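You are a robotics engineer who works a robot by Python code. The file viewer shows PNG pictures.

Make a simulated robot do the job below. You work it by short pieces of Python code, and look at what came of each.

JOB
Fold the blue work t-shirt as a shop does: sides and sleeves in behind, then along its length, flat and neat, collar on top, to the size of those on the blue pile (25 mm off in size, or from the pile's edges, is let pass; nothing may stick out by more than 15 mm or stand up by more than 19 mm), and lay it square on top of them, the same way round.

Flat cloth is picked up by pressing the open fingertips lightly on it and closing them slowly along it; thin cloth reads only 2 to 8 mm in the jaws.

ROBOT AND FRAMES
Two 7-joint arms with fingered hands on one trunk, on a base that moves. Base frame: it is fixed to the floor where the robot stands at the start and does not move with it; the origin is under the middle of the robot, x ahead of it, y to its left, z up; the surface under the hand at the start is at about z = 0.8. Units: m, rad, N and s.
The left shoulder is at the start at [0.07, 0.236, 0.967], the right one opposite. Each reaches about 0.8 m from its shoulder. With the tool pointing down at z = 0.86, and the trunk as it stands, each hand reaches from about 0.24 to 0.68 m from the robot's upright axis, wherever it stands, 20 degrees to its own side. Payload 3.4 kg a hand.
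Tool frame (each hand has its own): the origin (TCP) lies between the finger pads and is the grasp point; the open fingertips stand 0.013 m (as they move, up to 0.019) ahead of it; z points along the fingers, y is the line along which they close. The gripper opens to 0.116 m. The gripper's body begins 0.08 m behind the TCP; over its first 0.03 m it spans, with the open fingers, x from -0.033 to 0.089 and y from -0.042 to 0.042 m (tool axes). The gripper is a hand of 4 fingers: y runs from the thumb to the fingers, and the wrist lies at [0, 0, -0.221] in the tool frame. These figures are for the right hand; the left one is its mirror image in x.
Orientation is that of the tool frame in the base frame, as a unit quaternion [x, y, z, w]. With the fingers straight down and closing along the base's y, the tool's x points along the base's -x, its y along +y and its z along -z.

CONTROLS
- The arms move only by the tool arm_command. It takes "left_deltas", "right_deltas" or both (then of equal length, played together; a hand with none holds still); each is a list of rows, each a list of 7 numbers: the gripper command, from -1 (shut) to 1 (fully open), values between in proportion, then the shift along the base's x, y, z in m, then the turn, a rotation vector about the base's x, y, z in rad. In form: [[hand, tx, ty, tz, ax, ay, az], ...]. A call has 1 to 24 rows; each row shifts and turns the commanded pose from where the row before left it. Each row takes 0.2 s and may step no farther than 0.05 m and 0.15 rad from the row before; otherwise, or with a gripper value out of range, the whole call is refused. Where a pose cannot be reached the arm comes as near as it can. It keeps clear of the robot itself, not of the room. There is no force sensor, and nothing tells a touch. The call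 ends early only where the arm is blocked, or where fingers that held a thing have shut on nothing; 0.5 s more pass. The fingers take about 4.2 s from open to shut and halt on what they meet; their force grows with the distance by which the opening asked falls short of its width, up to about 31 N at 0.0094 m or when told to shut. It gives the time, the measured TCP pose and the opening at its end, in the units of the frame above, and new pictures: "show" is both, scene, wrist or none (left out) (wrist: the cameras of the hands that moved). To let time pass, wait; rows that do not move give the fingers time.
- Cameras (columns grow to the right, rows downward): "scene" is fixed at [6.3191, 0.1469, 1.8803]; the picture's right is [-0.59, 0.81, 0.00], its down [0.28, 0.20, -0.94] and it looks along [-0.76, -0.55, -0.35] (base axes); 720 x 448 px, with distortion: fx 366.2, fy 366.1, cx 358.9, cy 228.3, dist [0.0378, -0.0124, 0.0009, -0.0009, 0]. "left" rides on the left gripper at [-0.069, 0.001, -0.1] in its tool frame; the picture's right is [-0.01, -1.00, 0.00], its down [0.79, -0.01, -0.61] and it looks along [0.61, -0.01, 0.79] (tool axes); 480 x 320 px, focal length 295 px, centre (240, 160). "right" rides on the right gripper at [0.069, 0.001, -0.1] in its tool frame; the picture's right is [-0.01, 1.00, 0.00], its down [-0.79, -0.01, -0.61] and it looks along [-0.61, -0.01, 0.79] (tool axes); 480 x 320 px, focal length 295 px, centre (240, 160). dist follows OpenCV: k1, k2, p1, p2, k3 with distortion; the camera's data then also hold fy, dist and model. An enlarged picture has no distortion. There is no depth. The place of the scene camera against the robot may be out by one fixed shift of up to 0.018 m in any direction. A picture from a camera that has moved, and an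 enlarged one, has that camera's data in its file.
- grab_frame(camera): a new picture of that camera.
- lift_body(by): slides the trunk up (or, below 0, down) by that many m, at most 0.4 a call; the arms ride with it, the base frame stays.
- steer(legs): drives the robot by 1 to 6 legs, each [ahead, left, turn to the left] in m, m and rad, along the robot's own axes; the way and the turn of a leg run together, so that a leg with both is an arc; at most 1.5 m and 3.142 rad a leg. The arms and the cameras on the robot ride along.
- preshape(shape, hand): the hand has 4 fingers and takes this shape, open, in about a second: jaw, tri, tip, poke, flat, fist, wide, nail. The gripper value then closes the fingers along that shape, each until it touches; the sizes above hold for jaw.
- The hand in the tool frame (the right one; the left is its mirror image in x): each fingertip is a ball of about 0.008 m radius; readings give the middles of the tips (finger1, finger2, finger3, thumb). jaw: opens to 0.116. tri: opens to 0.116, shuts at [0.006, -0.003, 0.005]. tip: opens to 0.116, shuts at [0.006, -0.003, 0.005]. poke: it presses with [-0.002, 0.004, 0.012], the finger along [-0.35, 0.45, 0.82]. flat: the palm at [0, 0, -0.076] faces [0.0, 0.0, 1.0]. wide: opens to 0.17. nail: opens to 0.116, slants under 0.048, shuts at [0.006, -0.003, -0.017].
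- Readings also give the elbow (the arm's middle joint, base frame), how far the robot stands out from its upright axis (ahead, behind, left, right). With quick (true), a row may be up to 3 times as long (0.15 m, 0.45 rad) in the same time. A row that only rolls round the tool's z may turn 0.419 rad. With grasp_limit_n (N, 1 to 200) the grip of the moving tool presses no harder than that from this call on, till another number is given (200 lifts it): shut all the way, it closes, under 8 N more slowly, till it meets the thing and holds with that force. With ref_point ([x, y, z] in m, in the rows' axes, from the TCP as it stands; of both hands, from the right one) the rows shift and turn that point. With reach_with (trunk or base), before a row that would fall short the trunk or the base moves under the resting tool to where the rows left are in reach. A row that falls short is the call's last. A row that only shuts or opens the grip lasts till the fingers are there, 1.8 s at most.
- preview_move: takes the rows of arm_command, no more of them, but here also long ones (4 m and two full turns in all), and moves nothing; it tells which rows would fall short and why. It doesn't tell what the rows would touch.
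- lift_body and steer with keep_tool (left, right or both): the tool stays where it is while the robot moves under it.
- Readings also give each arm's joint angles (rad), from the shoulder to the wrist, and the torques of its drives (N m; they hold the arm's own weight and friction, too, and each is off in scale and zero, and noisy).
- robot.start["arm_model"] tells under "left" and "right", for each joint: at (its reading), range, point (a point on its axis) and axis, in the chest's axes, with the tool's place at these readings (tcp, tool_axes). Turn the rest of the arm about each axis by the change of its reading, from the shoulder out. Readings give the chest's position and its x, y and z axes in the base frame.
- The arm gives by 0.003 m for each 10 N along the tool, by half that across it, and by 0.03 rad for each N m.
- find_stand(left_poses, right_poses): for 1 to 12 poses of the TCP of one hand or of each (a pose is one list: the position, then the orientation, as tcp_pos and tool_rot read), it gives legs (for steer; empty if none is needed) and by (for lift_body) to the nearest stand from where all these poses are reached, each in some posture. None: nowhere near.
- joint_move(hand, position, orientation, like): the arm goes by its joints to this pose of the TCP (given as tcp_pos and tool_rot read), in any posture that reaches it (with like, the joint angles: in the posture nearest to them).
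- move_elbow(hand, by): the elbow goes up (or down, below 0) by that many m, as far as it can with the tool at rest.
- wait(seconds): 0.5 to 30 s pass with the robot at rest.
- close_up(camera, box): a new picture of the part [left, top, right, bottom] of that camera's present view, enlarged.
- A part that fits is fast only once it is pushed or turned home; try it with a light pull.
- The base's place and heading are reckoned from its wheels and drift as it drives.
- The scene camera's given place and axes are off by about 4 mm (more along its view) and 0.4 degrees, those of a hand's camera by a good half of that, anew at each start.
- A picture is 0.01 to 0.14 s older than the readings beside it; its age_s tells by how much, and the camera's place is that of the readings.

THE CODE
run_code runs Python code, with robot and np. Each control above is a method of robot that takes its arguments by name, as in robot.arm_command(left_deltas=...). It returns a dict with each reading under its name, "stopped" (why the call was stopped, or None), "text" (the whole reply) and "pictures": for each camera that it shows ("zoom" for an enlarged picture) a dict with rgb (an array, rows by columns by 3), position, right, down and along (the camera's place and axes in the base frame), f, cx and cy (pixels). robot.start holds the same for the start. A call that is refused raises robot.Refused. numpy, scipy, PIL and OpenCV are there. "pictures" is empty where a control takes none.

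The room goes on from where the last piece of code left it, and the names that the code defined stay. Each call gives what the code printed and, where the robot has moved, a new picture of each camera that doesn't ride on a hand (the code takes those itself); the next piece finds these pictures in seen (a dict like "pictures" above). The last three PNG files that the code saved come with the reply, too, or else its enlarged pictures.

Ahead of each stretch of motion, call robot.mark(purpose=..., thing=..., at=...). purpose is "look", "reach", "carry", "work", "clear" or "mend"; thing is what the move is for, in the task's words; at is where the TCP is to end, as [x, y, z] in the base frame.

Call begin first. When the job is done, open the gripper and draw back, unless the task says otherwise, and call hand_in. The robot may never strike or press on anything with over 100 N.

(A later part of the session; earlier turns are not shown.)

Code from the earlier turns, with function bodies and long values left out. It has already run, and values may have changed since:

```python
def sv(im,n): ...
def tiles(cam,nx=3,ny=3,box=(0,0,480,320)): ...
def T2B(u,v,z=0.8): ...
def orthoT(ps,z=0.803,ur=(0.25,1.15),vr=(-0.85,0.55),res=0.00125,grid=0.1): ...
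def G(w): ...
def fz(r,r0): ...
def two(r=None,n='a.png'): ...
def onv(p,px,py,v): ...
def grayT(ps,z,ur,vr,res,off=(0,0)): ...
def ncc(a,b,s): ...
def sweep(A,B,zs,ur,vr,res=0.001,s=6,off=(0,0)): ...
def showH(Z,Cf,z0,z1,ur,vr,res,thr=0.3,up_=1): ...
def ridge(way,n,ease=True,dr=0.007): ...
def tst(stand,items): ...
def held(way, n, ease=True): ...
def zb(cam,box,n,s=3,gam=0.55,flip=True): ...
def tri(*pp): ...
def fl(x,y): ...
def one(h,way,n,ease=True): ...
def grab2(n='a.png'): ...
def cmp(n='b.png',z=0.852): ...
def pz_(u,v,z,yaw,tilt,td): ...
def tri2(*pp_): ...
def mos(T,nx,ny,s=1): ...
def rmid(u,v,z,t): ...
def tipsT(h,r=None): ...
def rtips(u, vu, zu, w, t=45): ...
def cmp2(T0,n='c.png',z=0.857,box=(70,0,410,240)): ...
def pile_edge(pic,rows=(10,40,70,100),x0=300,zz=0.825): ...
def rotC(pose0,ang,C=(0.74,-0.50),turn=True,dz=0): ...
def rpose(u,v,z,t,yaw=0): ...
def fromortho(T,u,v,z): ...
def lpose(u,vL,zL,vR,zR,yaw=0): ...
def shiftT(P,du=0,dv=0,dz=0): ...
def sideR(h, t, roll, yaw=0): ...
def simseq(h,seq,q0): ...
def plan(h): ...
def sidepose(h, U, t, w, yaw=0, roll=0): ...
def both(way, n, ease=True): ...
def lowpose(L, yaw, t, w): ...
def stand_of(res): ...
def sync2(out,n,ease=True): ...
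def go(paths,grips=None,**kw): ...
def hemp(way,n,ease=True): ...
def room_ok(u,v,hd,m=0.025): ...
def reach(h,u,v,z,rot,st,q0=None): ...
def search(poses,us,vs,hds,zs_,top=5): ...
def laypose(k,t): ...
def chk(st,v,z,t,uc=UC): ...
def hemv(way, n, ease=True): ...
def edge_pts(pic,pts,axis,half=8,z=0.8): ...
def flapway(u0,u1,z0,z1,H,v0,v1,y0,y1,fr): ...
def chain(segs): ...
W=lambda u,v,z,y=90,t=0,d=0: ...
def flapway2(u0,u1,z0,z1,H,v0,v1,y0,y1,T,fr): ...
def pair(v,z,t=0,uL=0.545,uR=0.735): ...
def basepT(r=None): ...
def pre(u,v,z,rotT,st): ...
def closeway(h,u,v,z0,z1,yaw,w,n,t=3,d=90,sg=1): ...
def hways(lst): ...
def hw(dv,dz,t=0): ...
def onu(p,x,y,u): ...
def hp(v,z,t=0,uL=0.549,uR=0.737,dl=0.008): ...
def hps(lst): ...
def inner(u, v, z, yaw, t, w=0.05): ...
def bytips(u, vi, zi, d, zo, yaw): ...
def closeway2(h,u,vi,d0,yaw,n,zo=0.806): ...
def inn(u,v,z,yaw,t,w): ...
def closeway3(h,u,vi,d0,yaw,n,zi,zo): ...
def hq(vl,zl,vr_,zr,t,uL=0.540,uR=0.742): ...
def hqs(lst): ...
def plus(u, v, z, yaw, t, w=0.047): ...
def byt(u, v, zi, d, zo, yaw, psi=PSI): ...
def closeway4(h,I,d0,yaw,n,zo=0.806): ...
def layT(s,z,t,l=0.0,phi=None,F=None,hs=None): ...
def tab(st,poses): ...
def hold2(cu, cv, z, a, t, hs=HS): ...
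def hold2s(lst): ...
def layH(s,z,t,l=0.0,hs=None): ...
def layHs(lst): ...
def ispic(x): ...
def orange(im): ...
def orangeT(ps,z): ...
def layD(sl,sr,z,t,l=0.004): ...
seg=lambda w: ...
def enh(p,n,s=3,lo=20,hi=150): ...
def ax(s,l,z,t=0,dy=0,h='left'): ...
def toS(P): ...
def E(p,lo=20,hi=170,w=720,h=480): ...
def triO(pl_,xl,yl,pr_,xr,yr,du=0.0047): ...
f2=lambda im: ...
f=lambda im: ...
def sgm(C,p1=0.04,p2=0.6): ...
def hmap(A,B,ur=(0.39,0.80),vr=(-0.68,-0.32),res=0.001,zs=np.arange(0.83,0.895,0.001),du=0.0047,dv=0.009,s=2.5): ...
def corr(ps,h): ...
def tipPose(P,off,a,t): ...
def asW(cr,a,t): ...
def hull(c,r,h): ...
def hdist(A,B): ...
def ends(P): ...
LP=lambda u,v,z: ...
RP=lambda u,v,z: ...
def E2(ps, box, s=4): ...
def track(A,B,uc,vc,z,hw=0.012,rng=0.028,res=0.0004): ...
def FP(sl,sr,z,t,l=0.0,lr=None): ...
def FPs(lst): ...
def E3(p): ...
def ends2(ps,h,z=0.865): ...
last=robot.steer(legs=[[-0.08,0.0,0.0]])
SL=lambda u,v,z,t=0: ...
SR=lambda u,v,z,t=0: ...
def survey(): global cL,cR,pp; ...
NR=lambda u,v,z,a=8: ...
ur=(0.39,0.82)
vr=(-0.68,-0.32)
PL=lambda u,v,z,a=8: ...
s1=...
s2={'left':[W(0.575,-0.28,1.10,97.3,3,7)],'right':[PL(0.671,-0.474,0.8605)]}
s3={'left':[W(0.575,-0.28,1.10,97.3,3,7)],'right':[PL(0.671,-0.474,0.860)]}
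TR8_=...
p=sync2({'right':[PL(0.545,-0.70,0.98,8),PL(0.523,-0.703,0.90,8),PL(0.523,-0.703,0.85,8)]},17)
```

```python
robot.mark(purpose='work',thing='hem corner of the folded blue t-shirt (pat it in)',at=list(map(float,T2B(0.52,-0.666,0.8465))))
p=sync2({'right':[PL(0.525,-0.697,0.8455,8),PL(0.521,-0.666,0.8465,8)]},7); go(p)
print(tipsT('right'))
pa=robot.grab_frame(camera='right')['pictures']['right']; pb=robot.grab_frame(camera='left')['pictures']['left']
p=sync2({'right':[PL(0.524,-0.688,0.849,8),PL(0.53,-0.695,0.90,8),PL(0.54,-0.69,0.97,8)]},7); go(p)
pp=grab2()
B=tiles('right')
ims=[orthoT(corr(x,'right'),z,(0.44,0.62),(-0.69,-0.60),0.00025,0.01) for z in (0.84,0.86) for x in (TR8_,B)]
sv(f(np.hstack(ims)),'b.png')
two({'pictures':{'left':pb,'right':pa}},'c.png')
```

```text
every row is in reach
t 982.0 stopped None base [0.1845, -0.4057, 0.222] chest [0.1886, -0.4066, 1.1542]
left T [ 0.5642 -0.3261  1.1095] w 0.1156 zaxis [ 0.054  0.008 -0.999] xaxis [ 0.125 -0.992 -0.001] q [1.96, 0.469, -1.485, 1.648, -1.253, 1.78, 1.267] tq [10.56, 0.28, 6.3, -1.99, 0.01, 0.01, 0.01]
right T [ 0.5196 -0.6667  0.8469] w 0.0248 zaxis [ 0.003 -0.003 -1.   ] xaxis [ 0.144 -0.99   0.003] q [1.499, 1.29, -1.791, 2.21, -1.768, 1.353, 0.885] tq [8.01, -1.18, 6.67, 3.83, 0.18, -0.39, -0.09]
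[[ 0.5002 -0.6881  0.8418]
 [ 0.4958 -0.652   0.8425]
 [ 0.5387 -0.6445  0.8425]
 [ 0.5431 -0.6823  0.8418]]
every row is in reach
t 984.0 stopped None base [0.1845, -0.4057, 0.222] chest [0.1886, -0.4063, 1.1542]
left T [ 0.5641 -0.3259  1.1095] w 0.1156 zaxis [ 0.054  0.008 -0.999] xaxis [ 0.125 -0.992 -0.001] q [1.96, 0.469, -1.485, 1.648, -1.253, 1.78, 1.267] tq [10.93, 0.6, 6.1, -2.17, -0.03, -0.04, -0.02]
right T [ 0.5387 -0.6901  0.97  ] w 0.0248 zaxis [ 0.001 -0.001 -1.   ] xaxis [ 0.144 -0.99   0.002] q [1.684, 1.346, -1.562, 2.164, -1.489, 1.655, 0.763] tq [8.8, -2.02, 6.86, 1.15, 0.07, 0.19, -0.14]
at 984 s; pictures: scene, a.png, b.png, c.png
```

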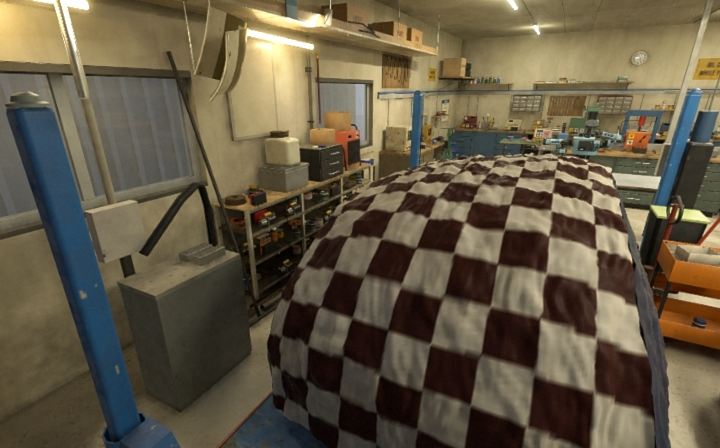

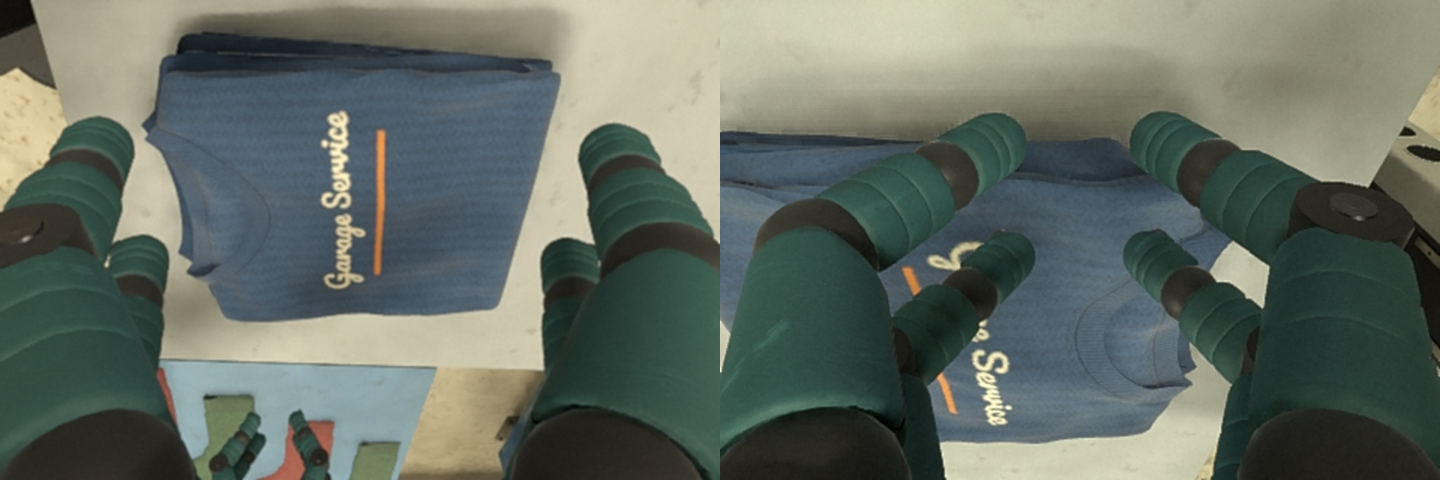

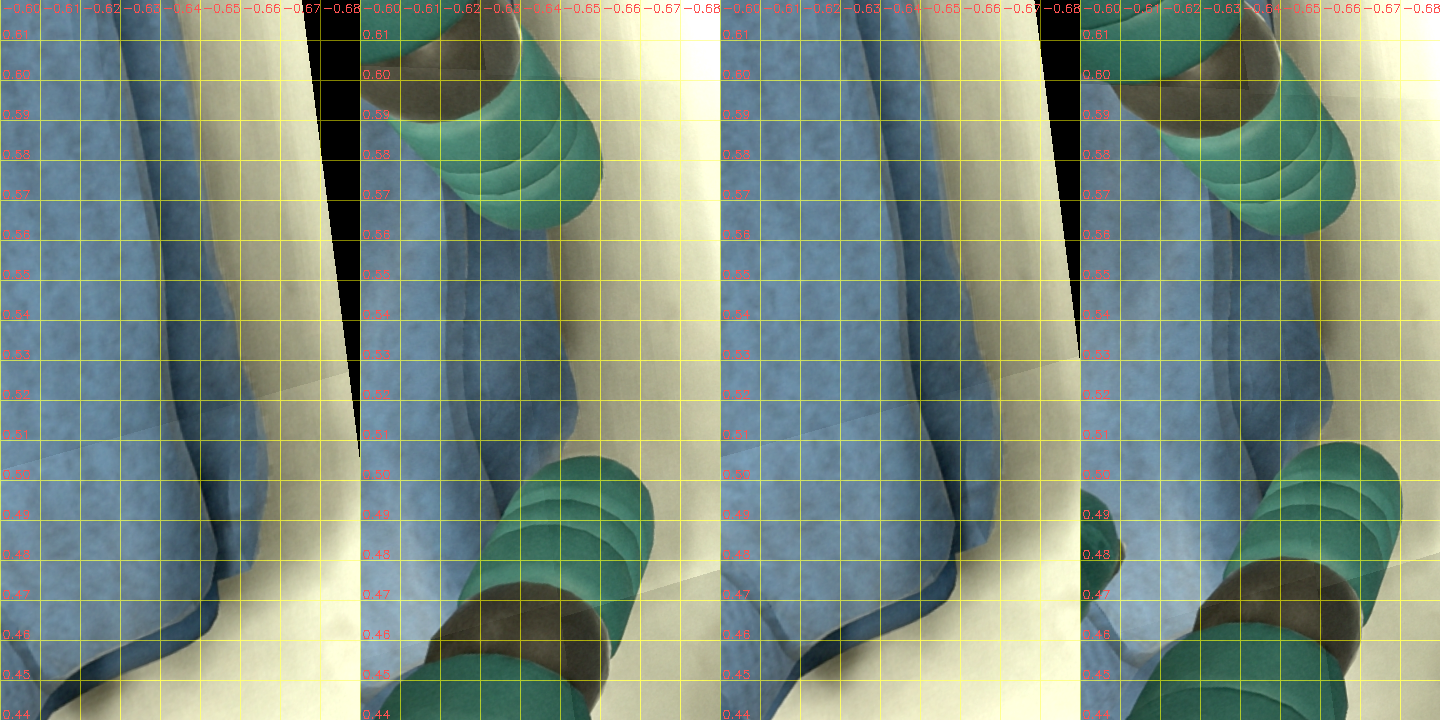

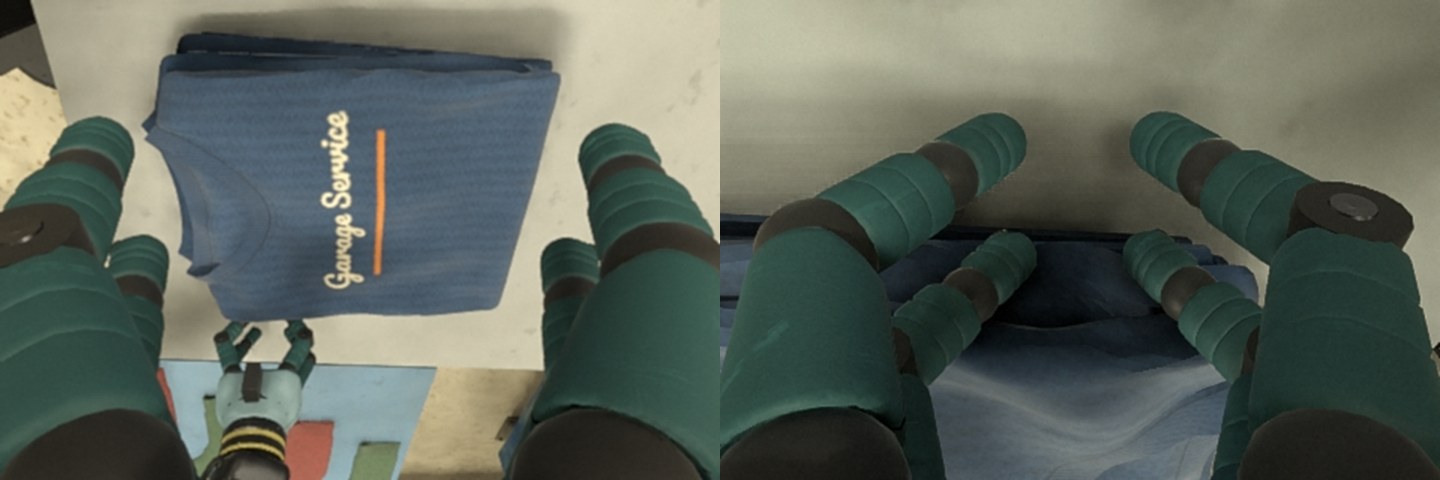

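```python
p=sync2({'right':[W(0.60,-0.67,1.11,97.3,3,7)]},12)
robot.mark(purpose='clear',thing='folded blue work t-shirt on the pile',at=list(map(float,p['right'][-1][0])))
go(p,{'right':1.0})
TL9_,TR9_=survey()
Z7,C7_=hmap(TL9_,TR9_,ur,vr)
sv(showH(Z7,C7_,0.845,0.89,ur,vr,0.001,0.25,2),'h.png')
```

```text
every row is in reach
t 986.8 stopped None base [0.1845, -0.4057, 0.222] chest [0.189, -0.406, 1.1538]
left T [ 0.5643 -0.3256  1.1094] w 0.1156 zaxis [ 0.054  0.008 -0.999] xaxis [ 0.125 -0.992 -0.001] q [1.96, 0.469, -1.485, 1.648, -1.253, 1.78, 1.267] tq [10.92, 0.76, 6.18, -2.17, 0.01, -0.04, 0.01]
right T [ 0.5997 -0.67    1.1097] w 0.1159 zaxis [ 0.05   0.004 -0.999] xaxis [ 0.125 -0.992  0.002] q [1.932, 1.047, -1.457, 1.773, -1.332, 1.909, 0.733] tq [11.44, -3.22, 6.88, 0.35, -0.08, 0.11, -0.12]
[ 0.6072 -0.4083  0.6284 -0.5592] [ 0.6087 -0.4097  0.6309 -0.5616]
at 987 s; pictures: scene, b.png, c.png, h.png
```

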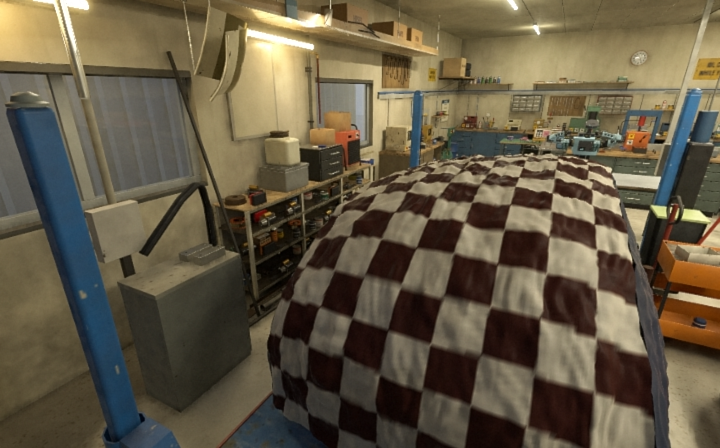

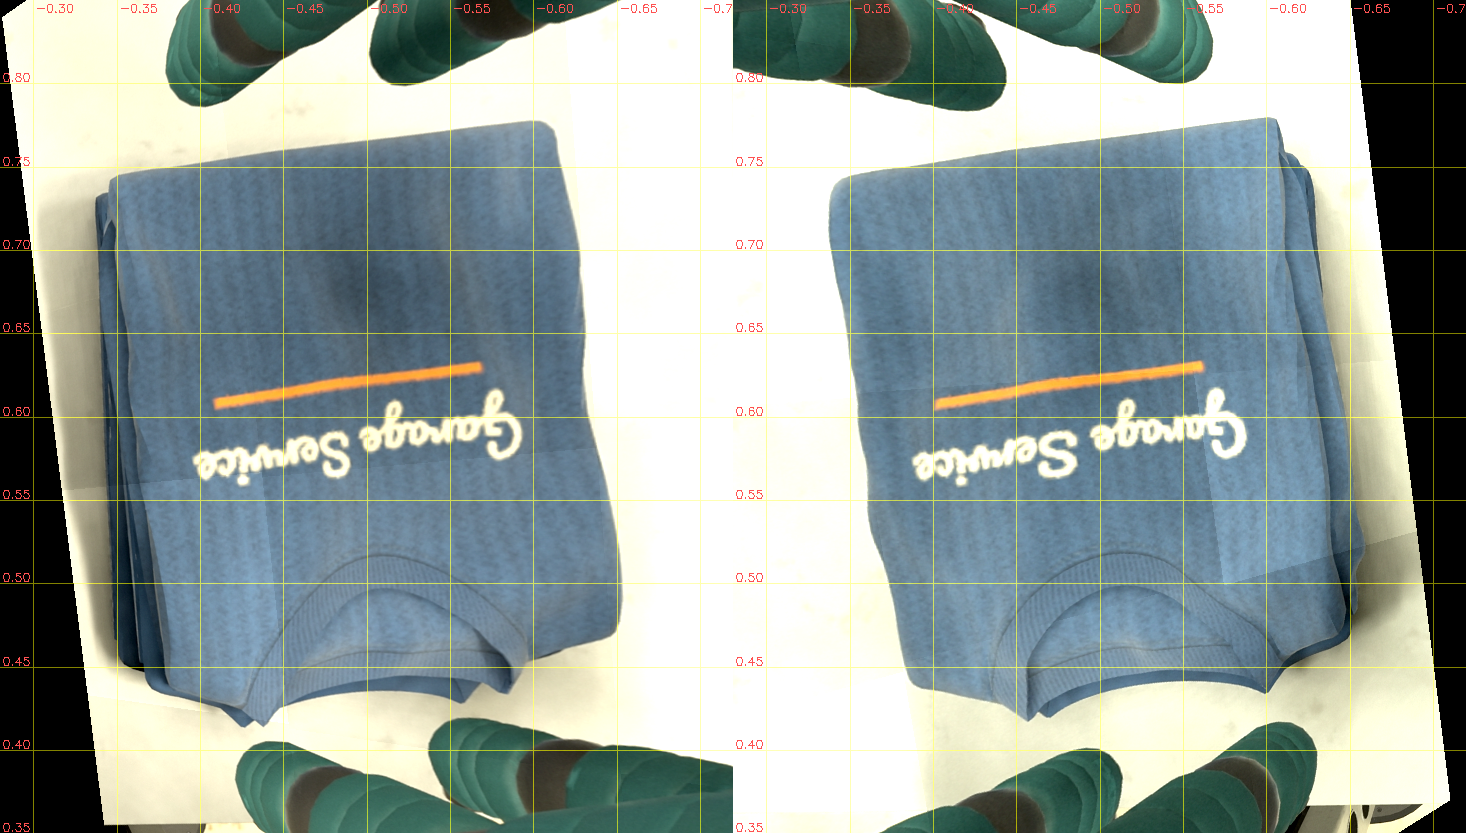

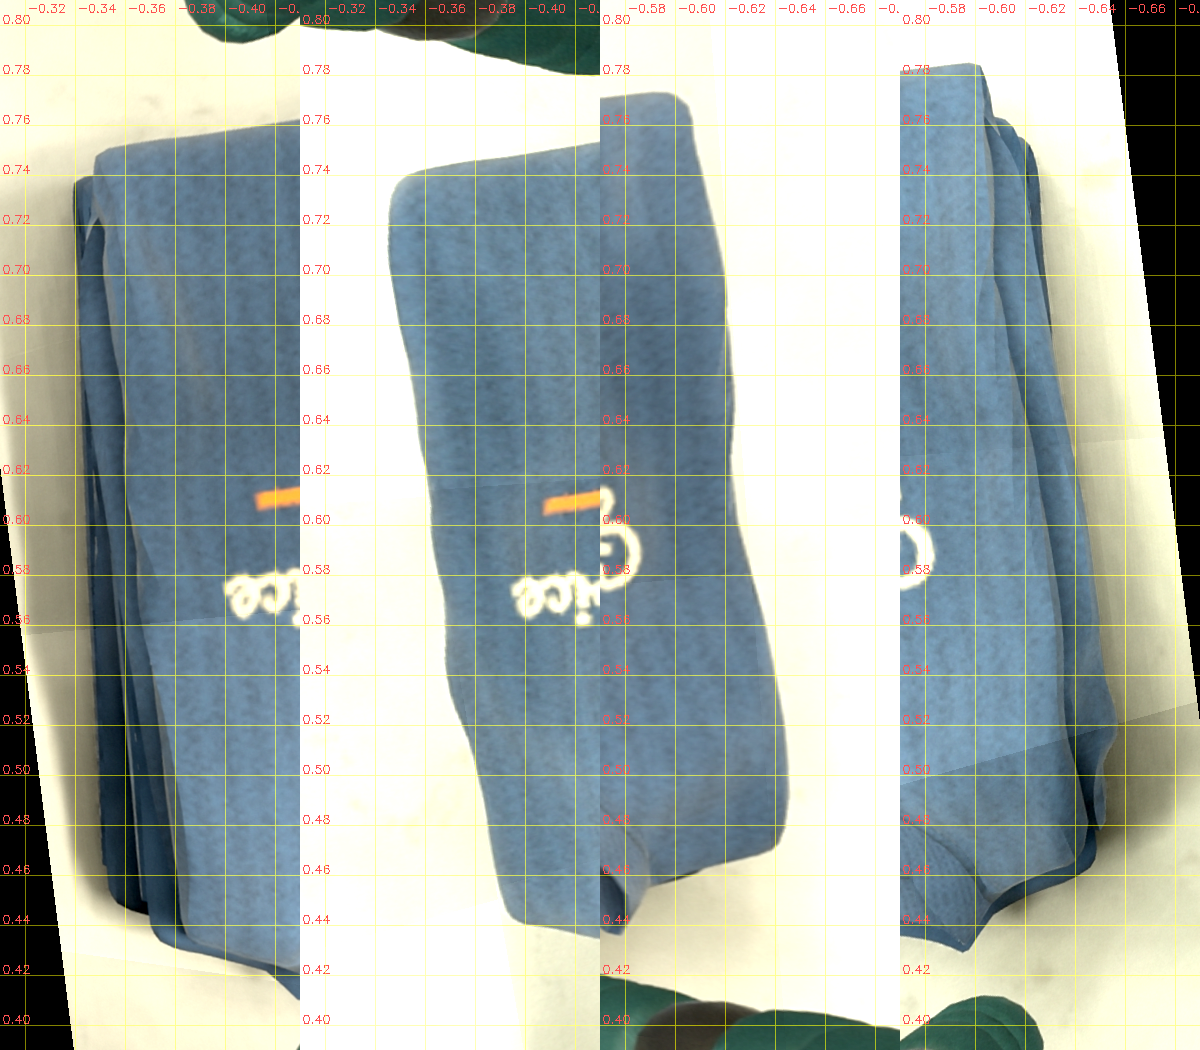

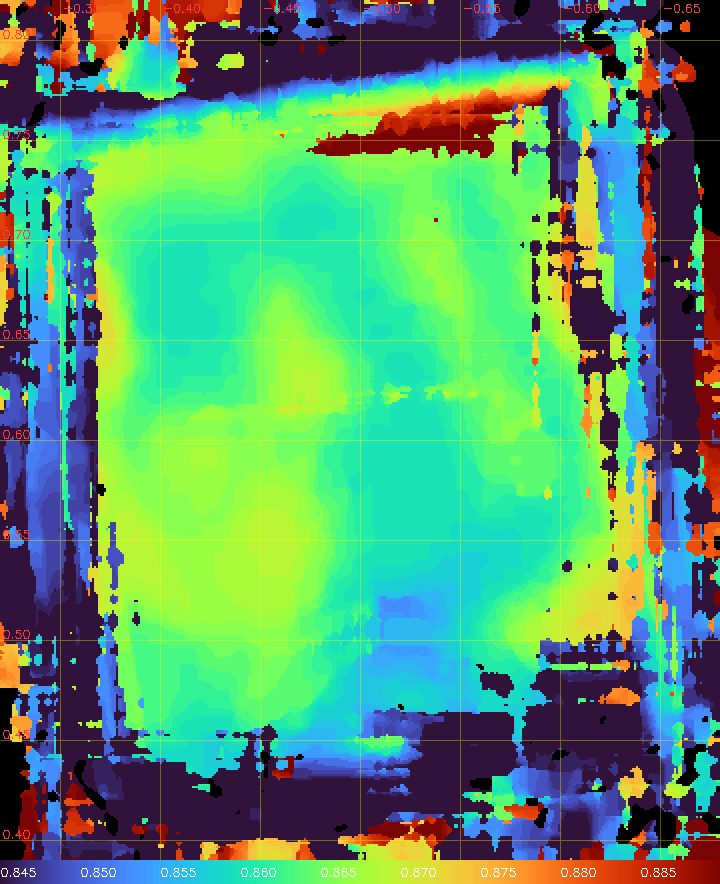

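```python
z1=robot.close_up(camera='left',box=[80,10,395,220])['pictures']['zoom']; z2=robot.close_up(camera='right',box=[80,10,395,220])['pictures']['zoom']
enh(z1,'a.png',3,15,190); enh(z2,'b.png',3,15,190)
A=tiles('left',4,3); B=tiles('right',4,3); print(ends2(A,'left'),ends2(B,'right'))
Z8,C8_=hmap(A,B,(0.47,0.74),(-0.62,-0.38))
m=C8_>0.45; print(np.percentile(Z8[m],[1,50,99]).round(4), last['left_width'],last['right_width'])
```

```text
[ 0.6072 -0.409   0.6286 -0.5596] [ 0.6087 -0.4097  0.6303 -0.5622]
[0.837 0.863 0.874] 0.1156 0.1159
at 987 s; pictures: a.png, b.png
```

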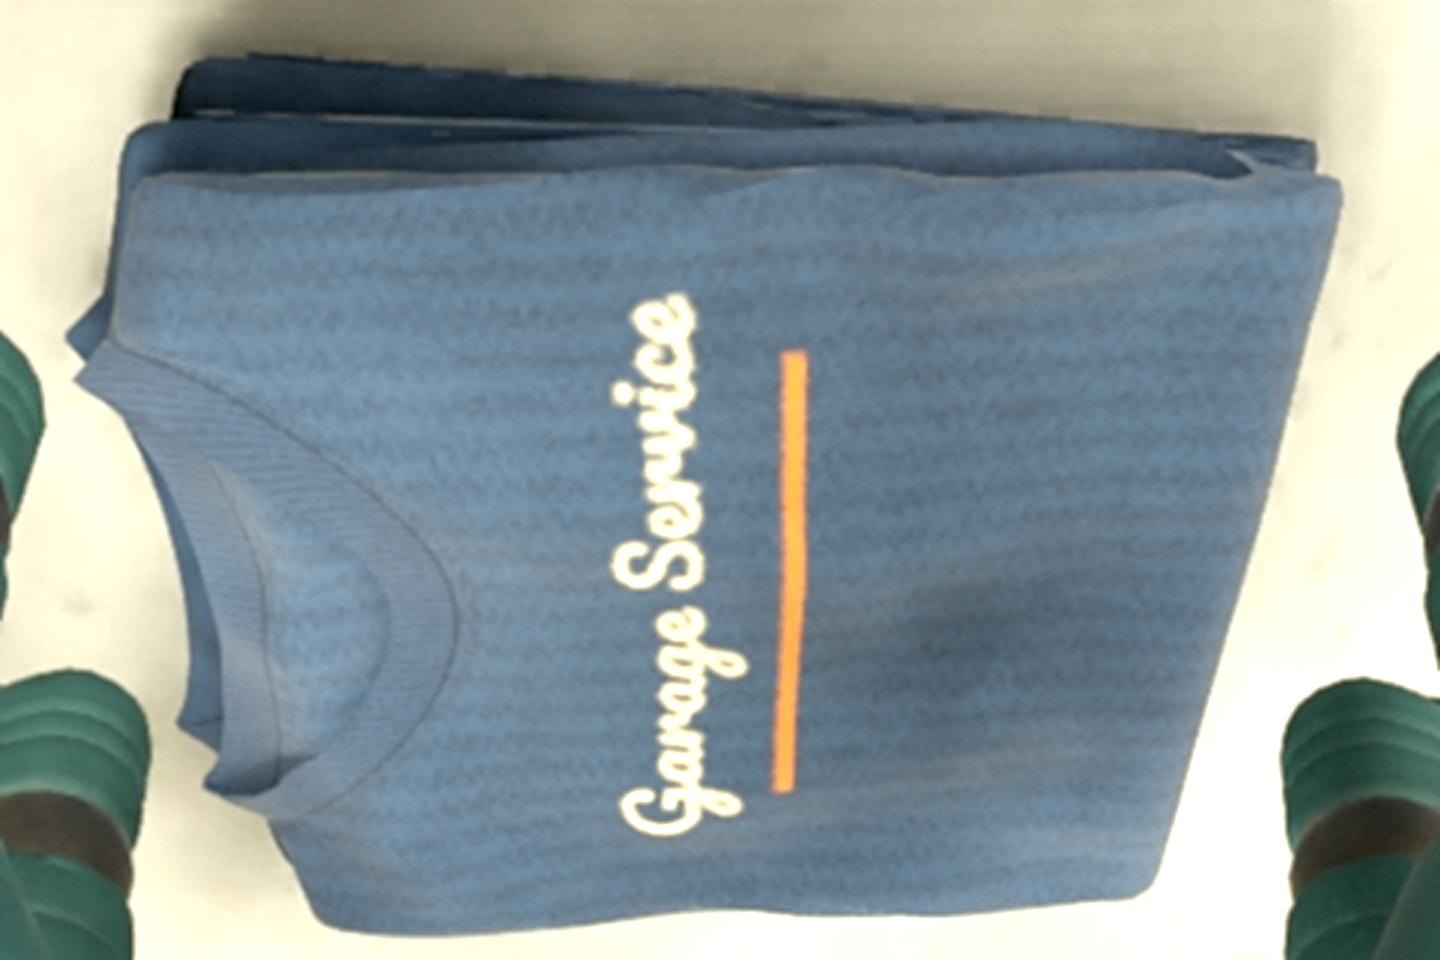

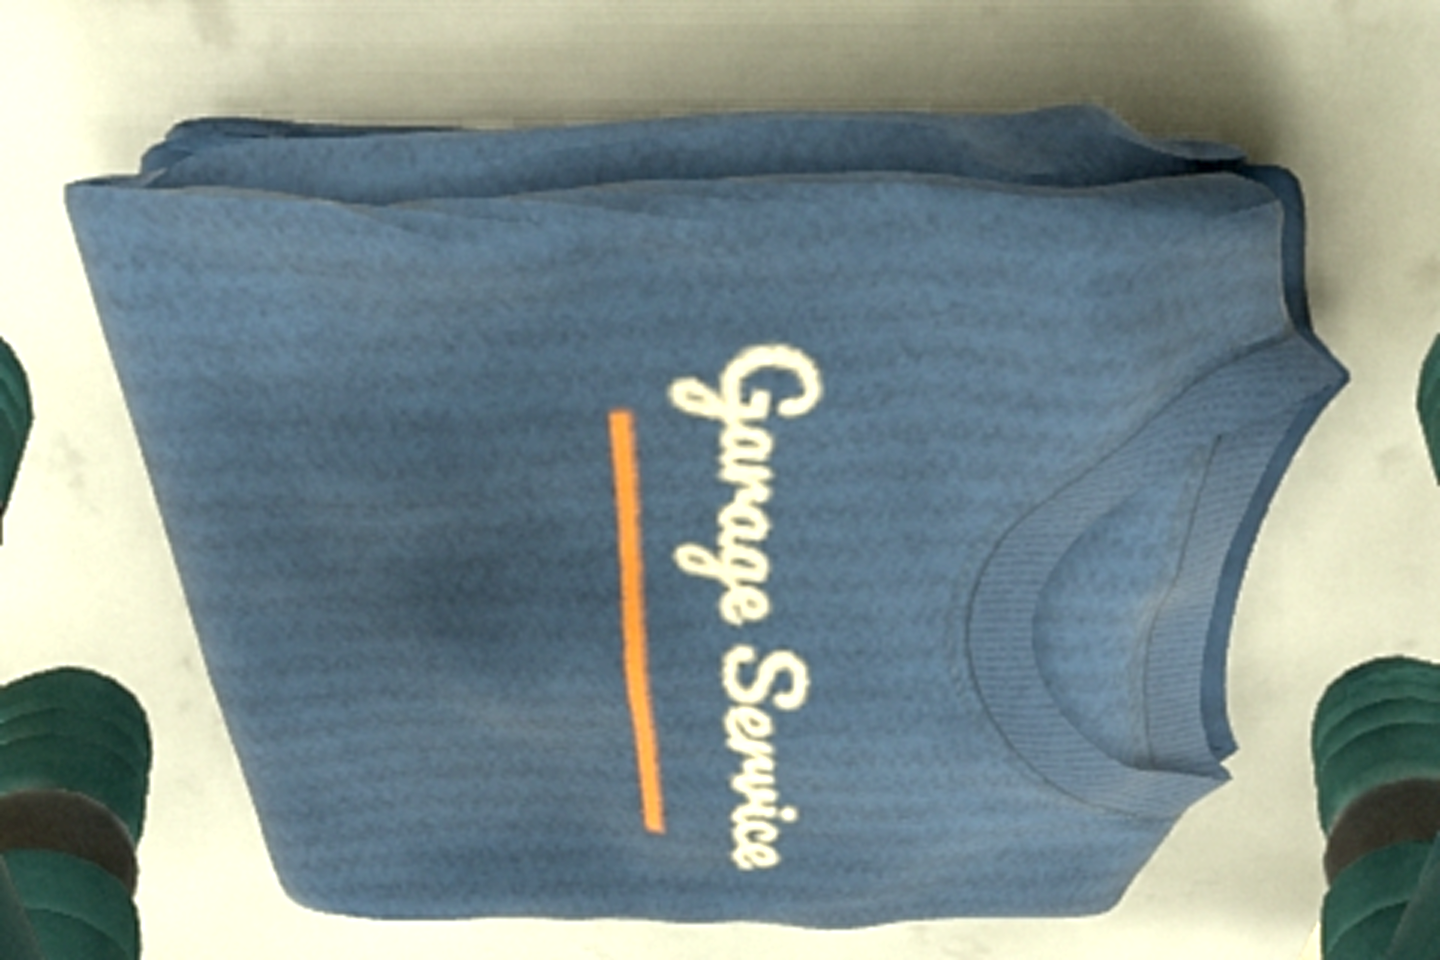

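```python
from PIL import Image
ims=[]
for cam in ['scene','left','right']:
    r=robot.grab_frame(camera=cam)
    p=list(r['pictures'].values())[0]
    im=Image.fromarray(np.asarray(p['rgb']).astype('uint8'))
    im=im.resize((im.width*2,im.height*2),Image.LANCZOS)
    im.save(f'final_{cam}.png')
print(r['text'][:1500])
```

```text
taken
at 987 s; pictures: final_scene.png, final_left.png, final_right.png
```

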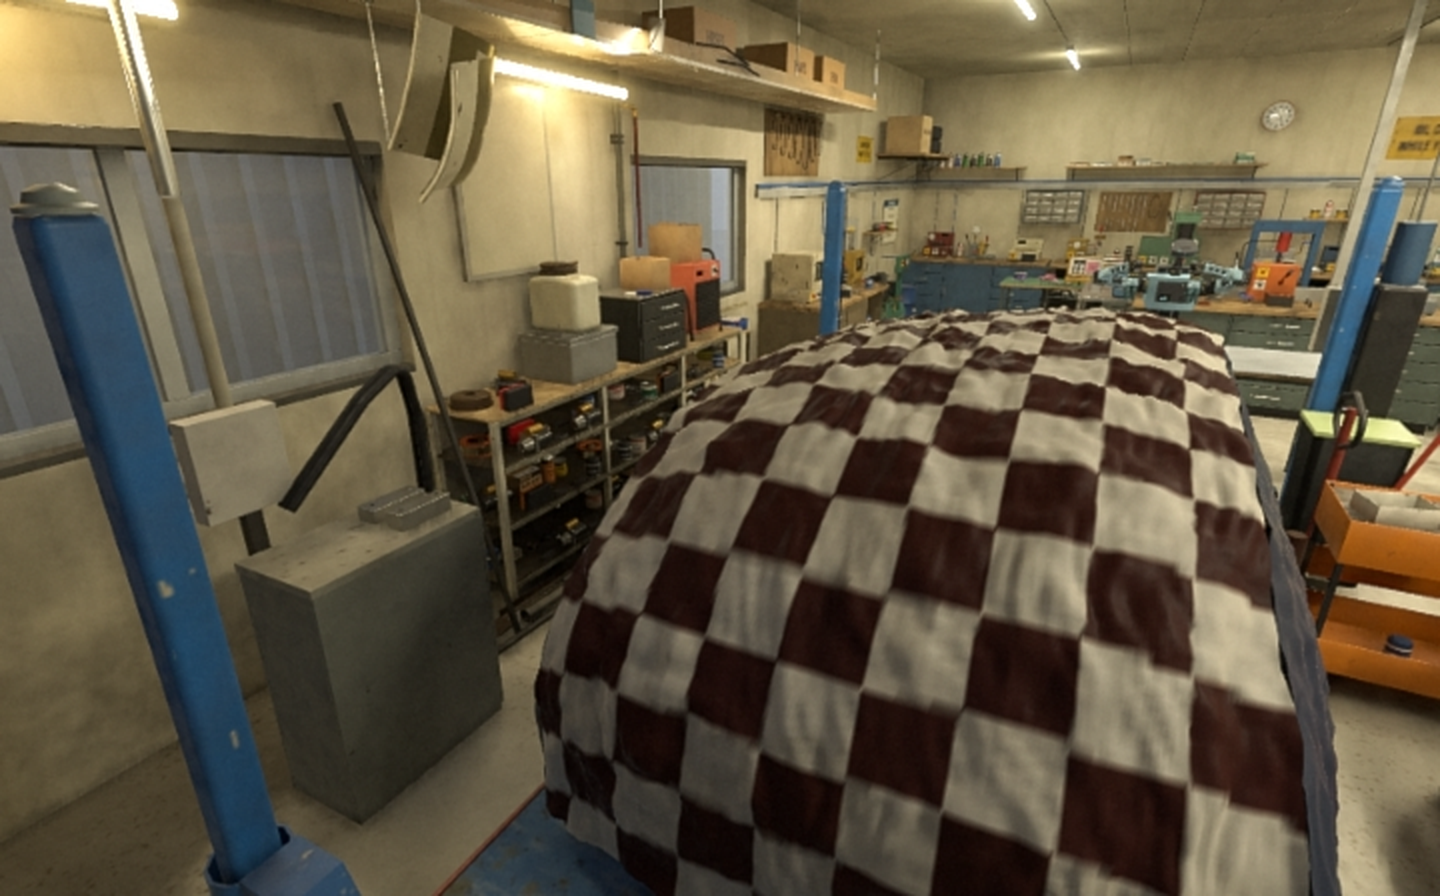

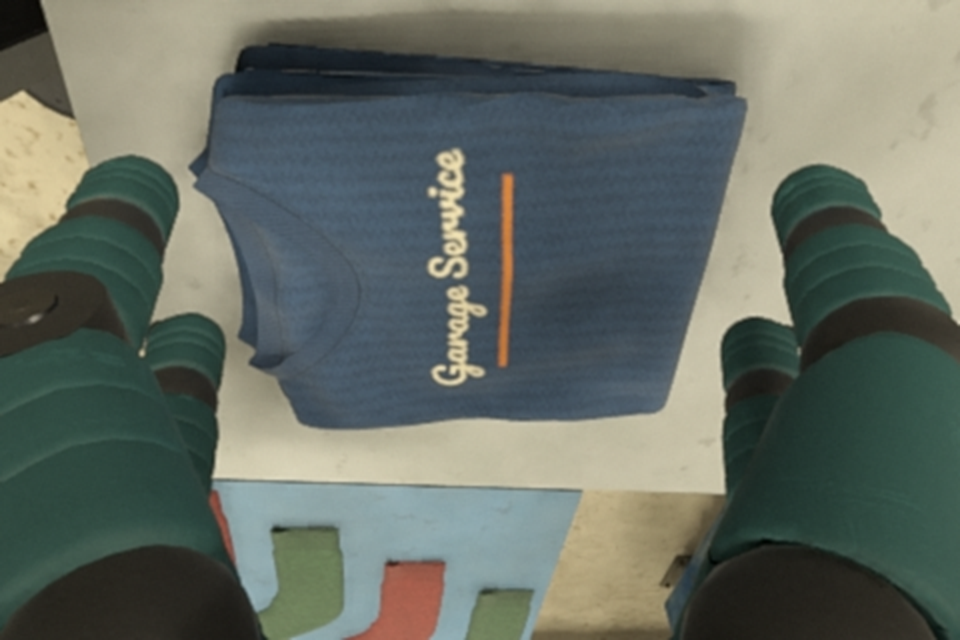

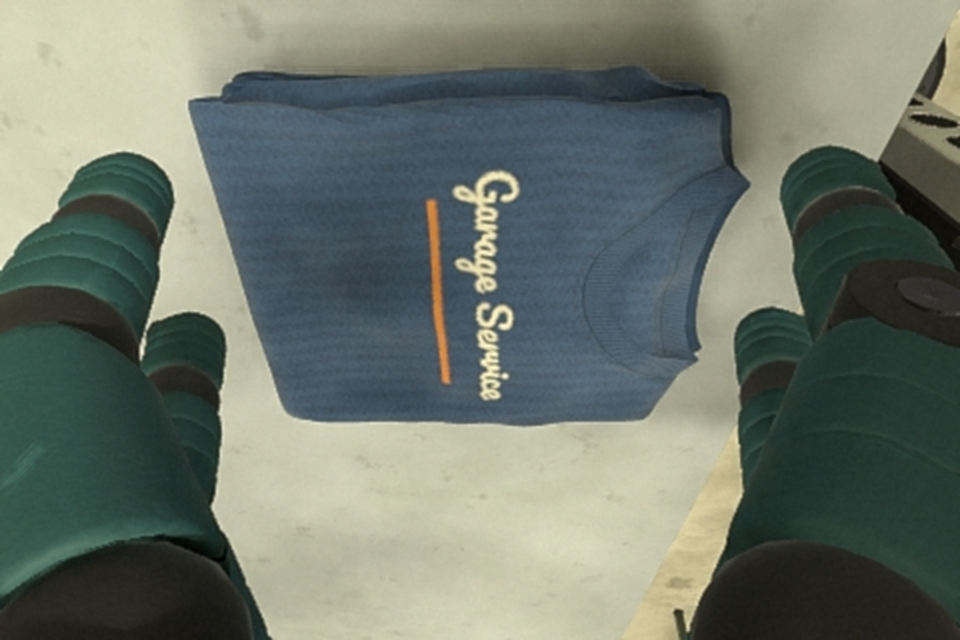

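Request:
hand_in()

```text
Handed in.
```

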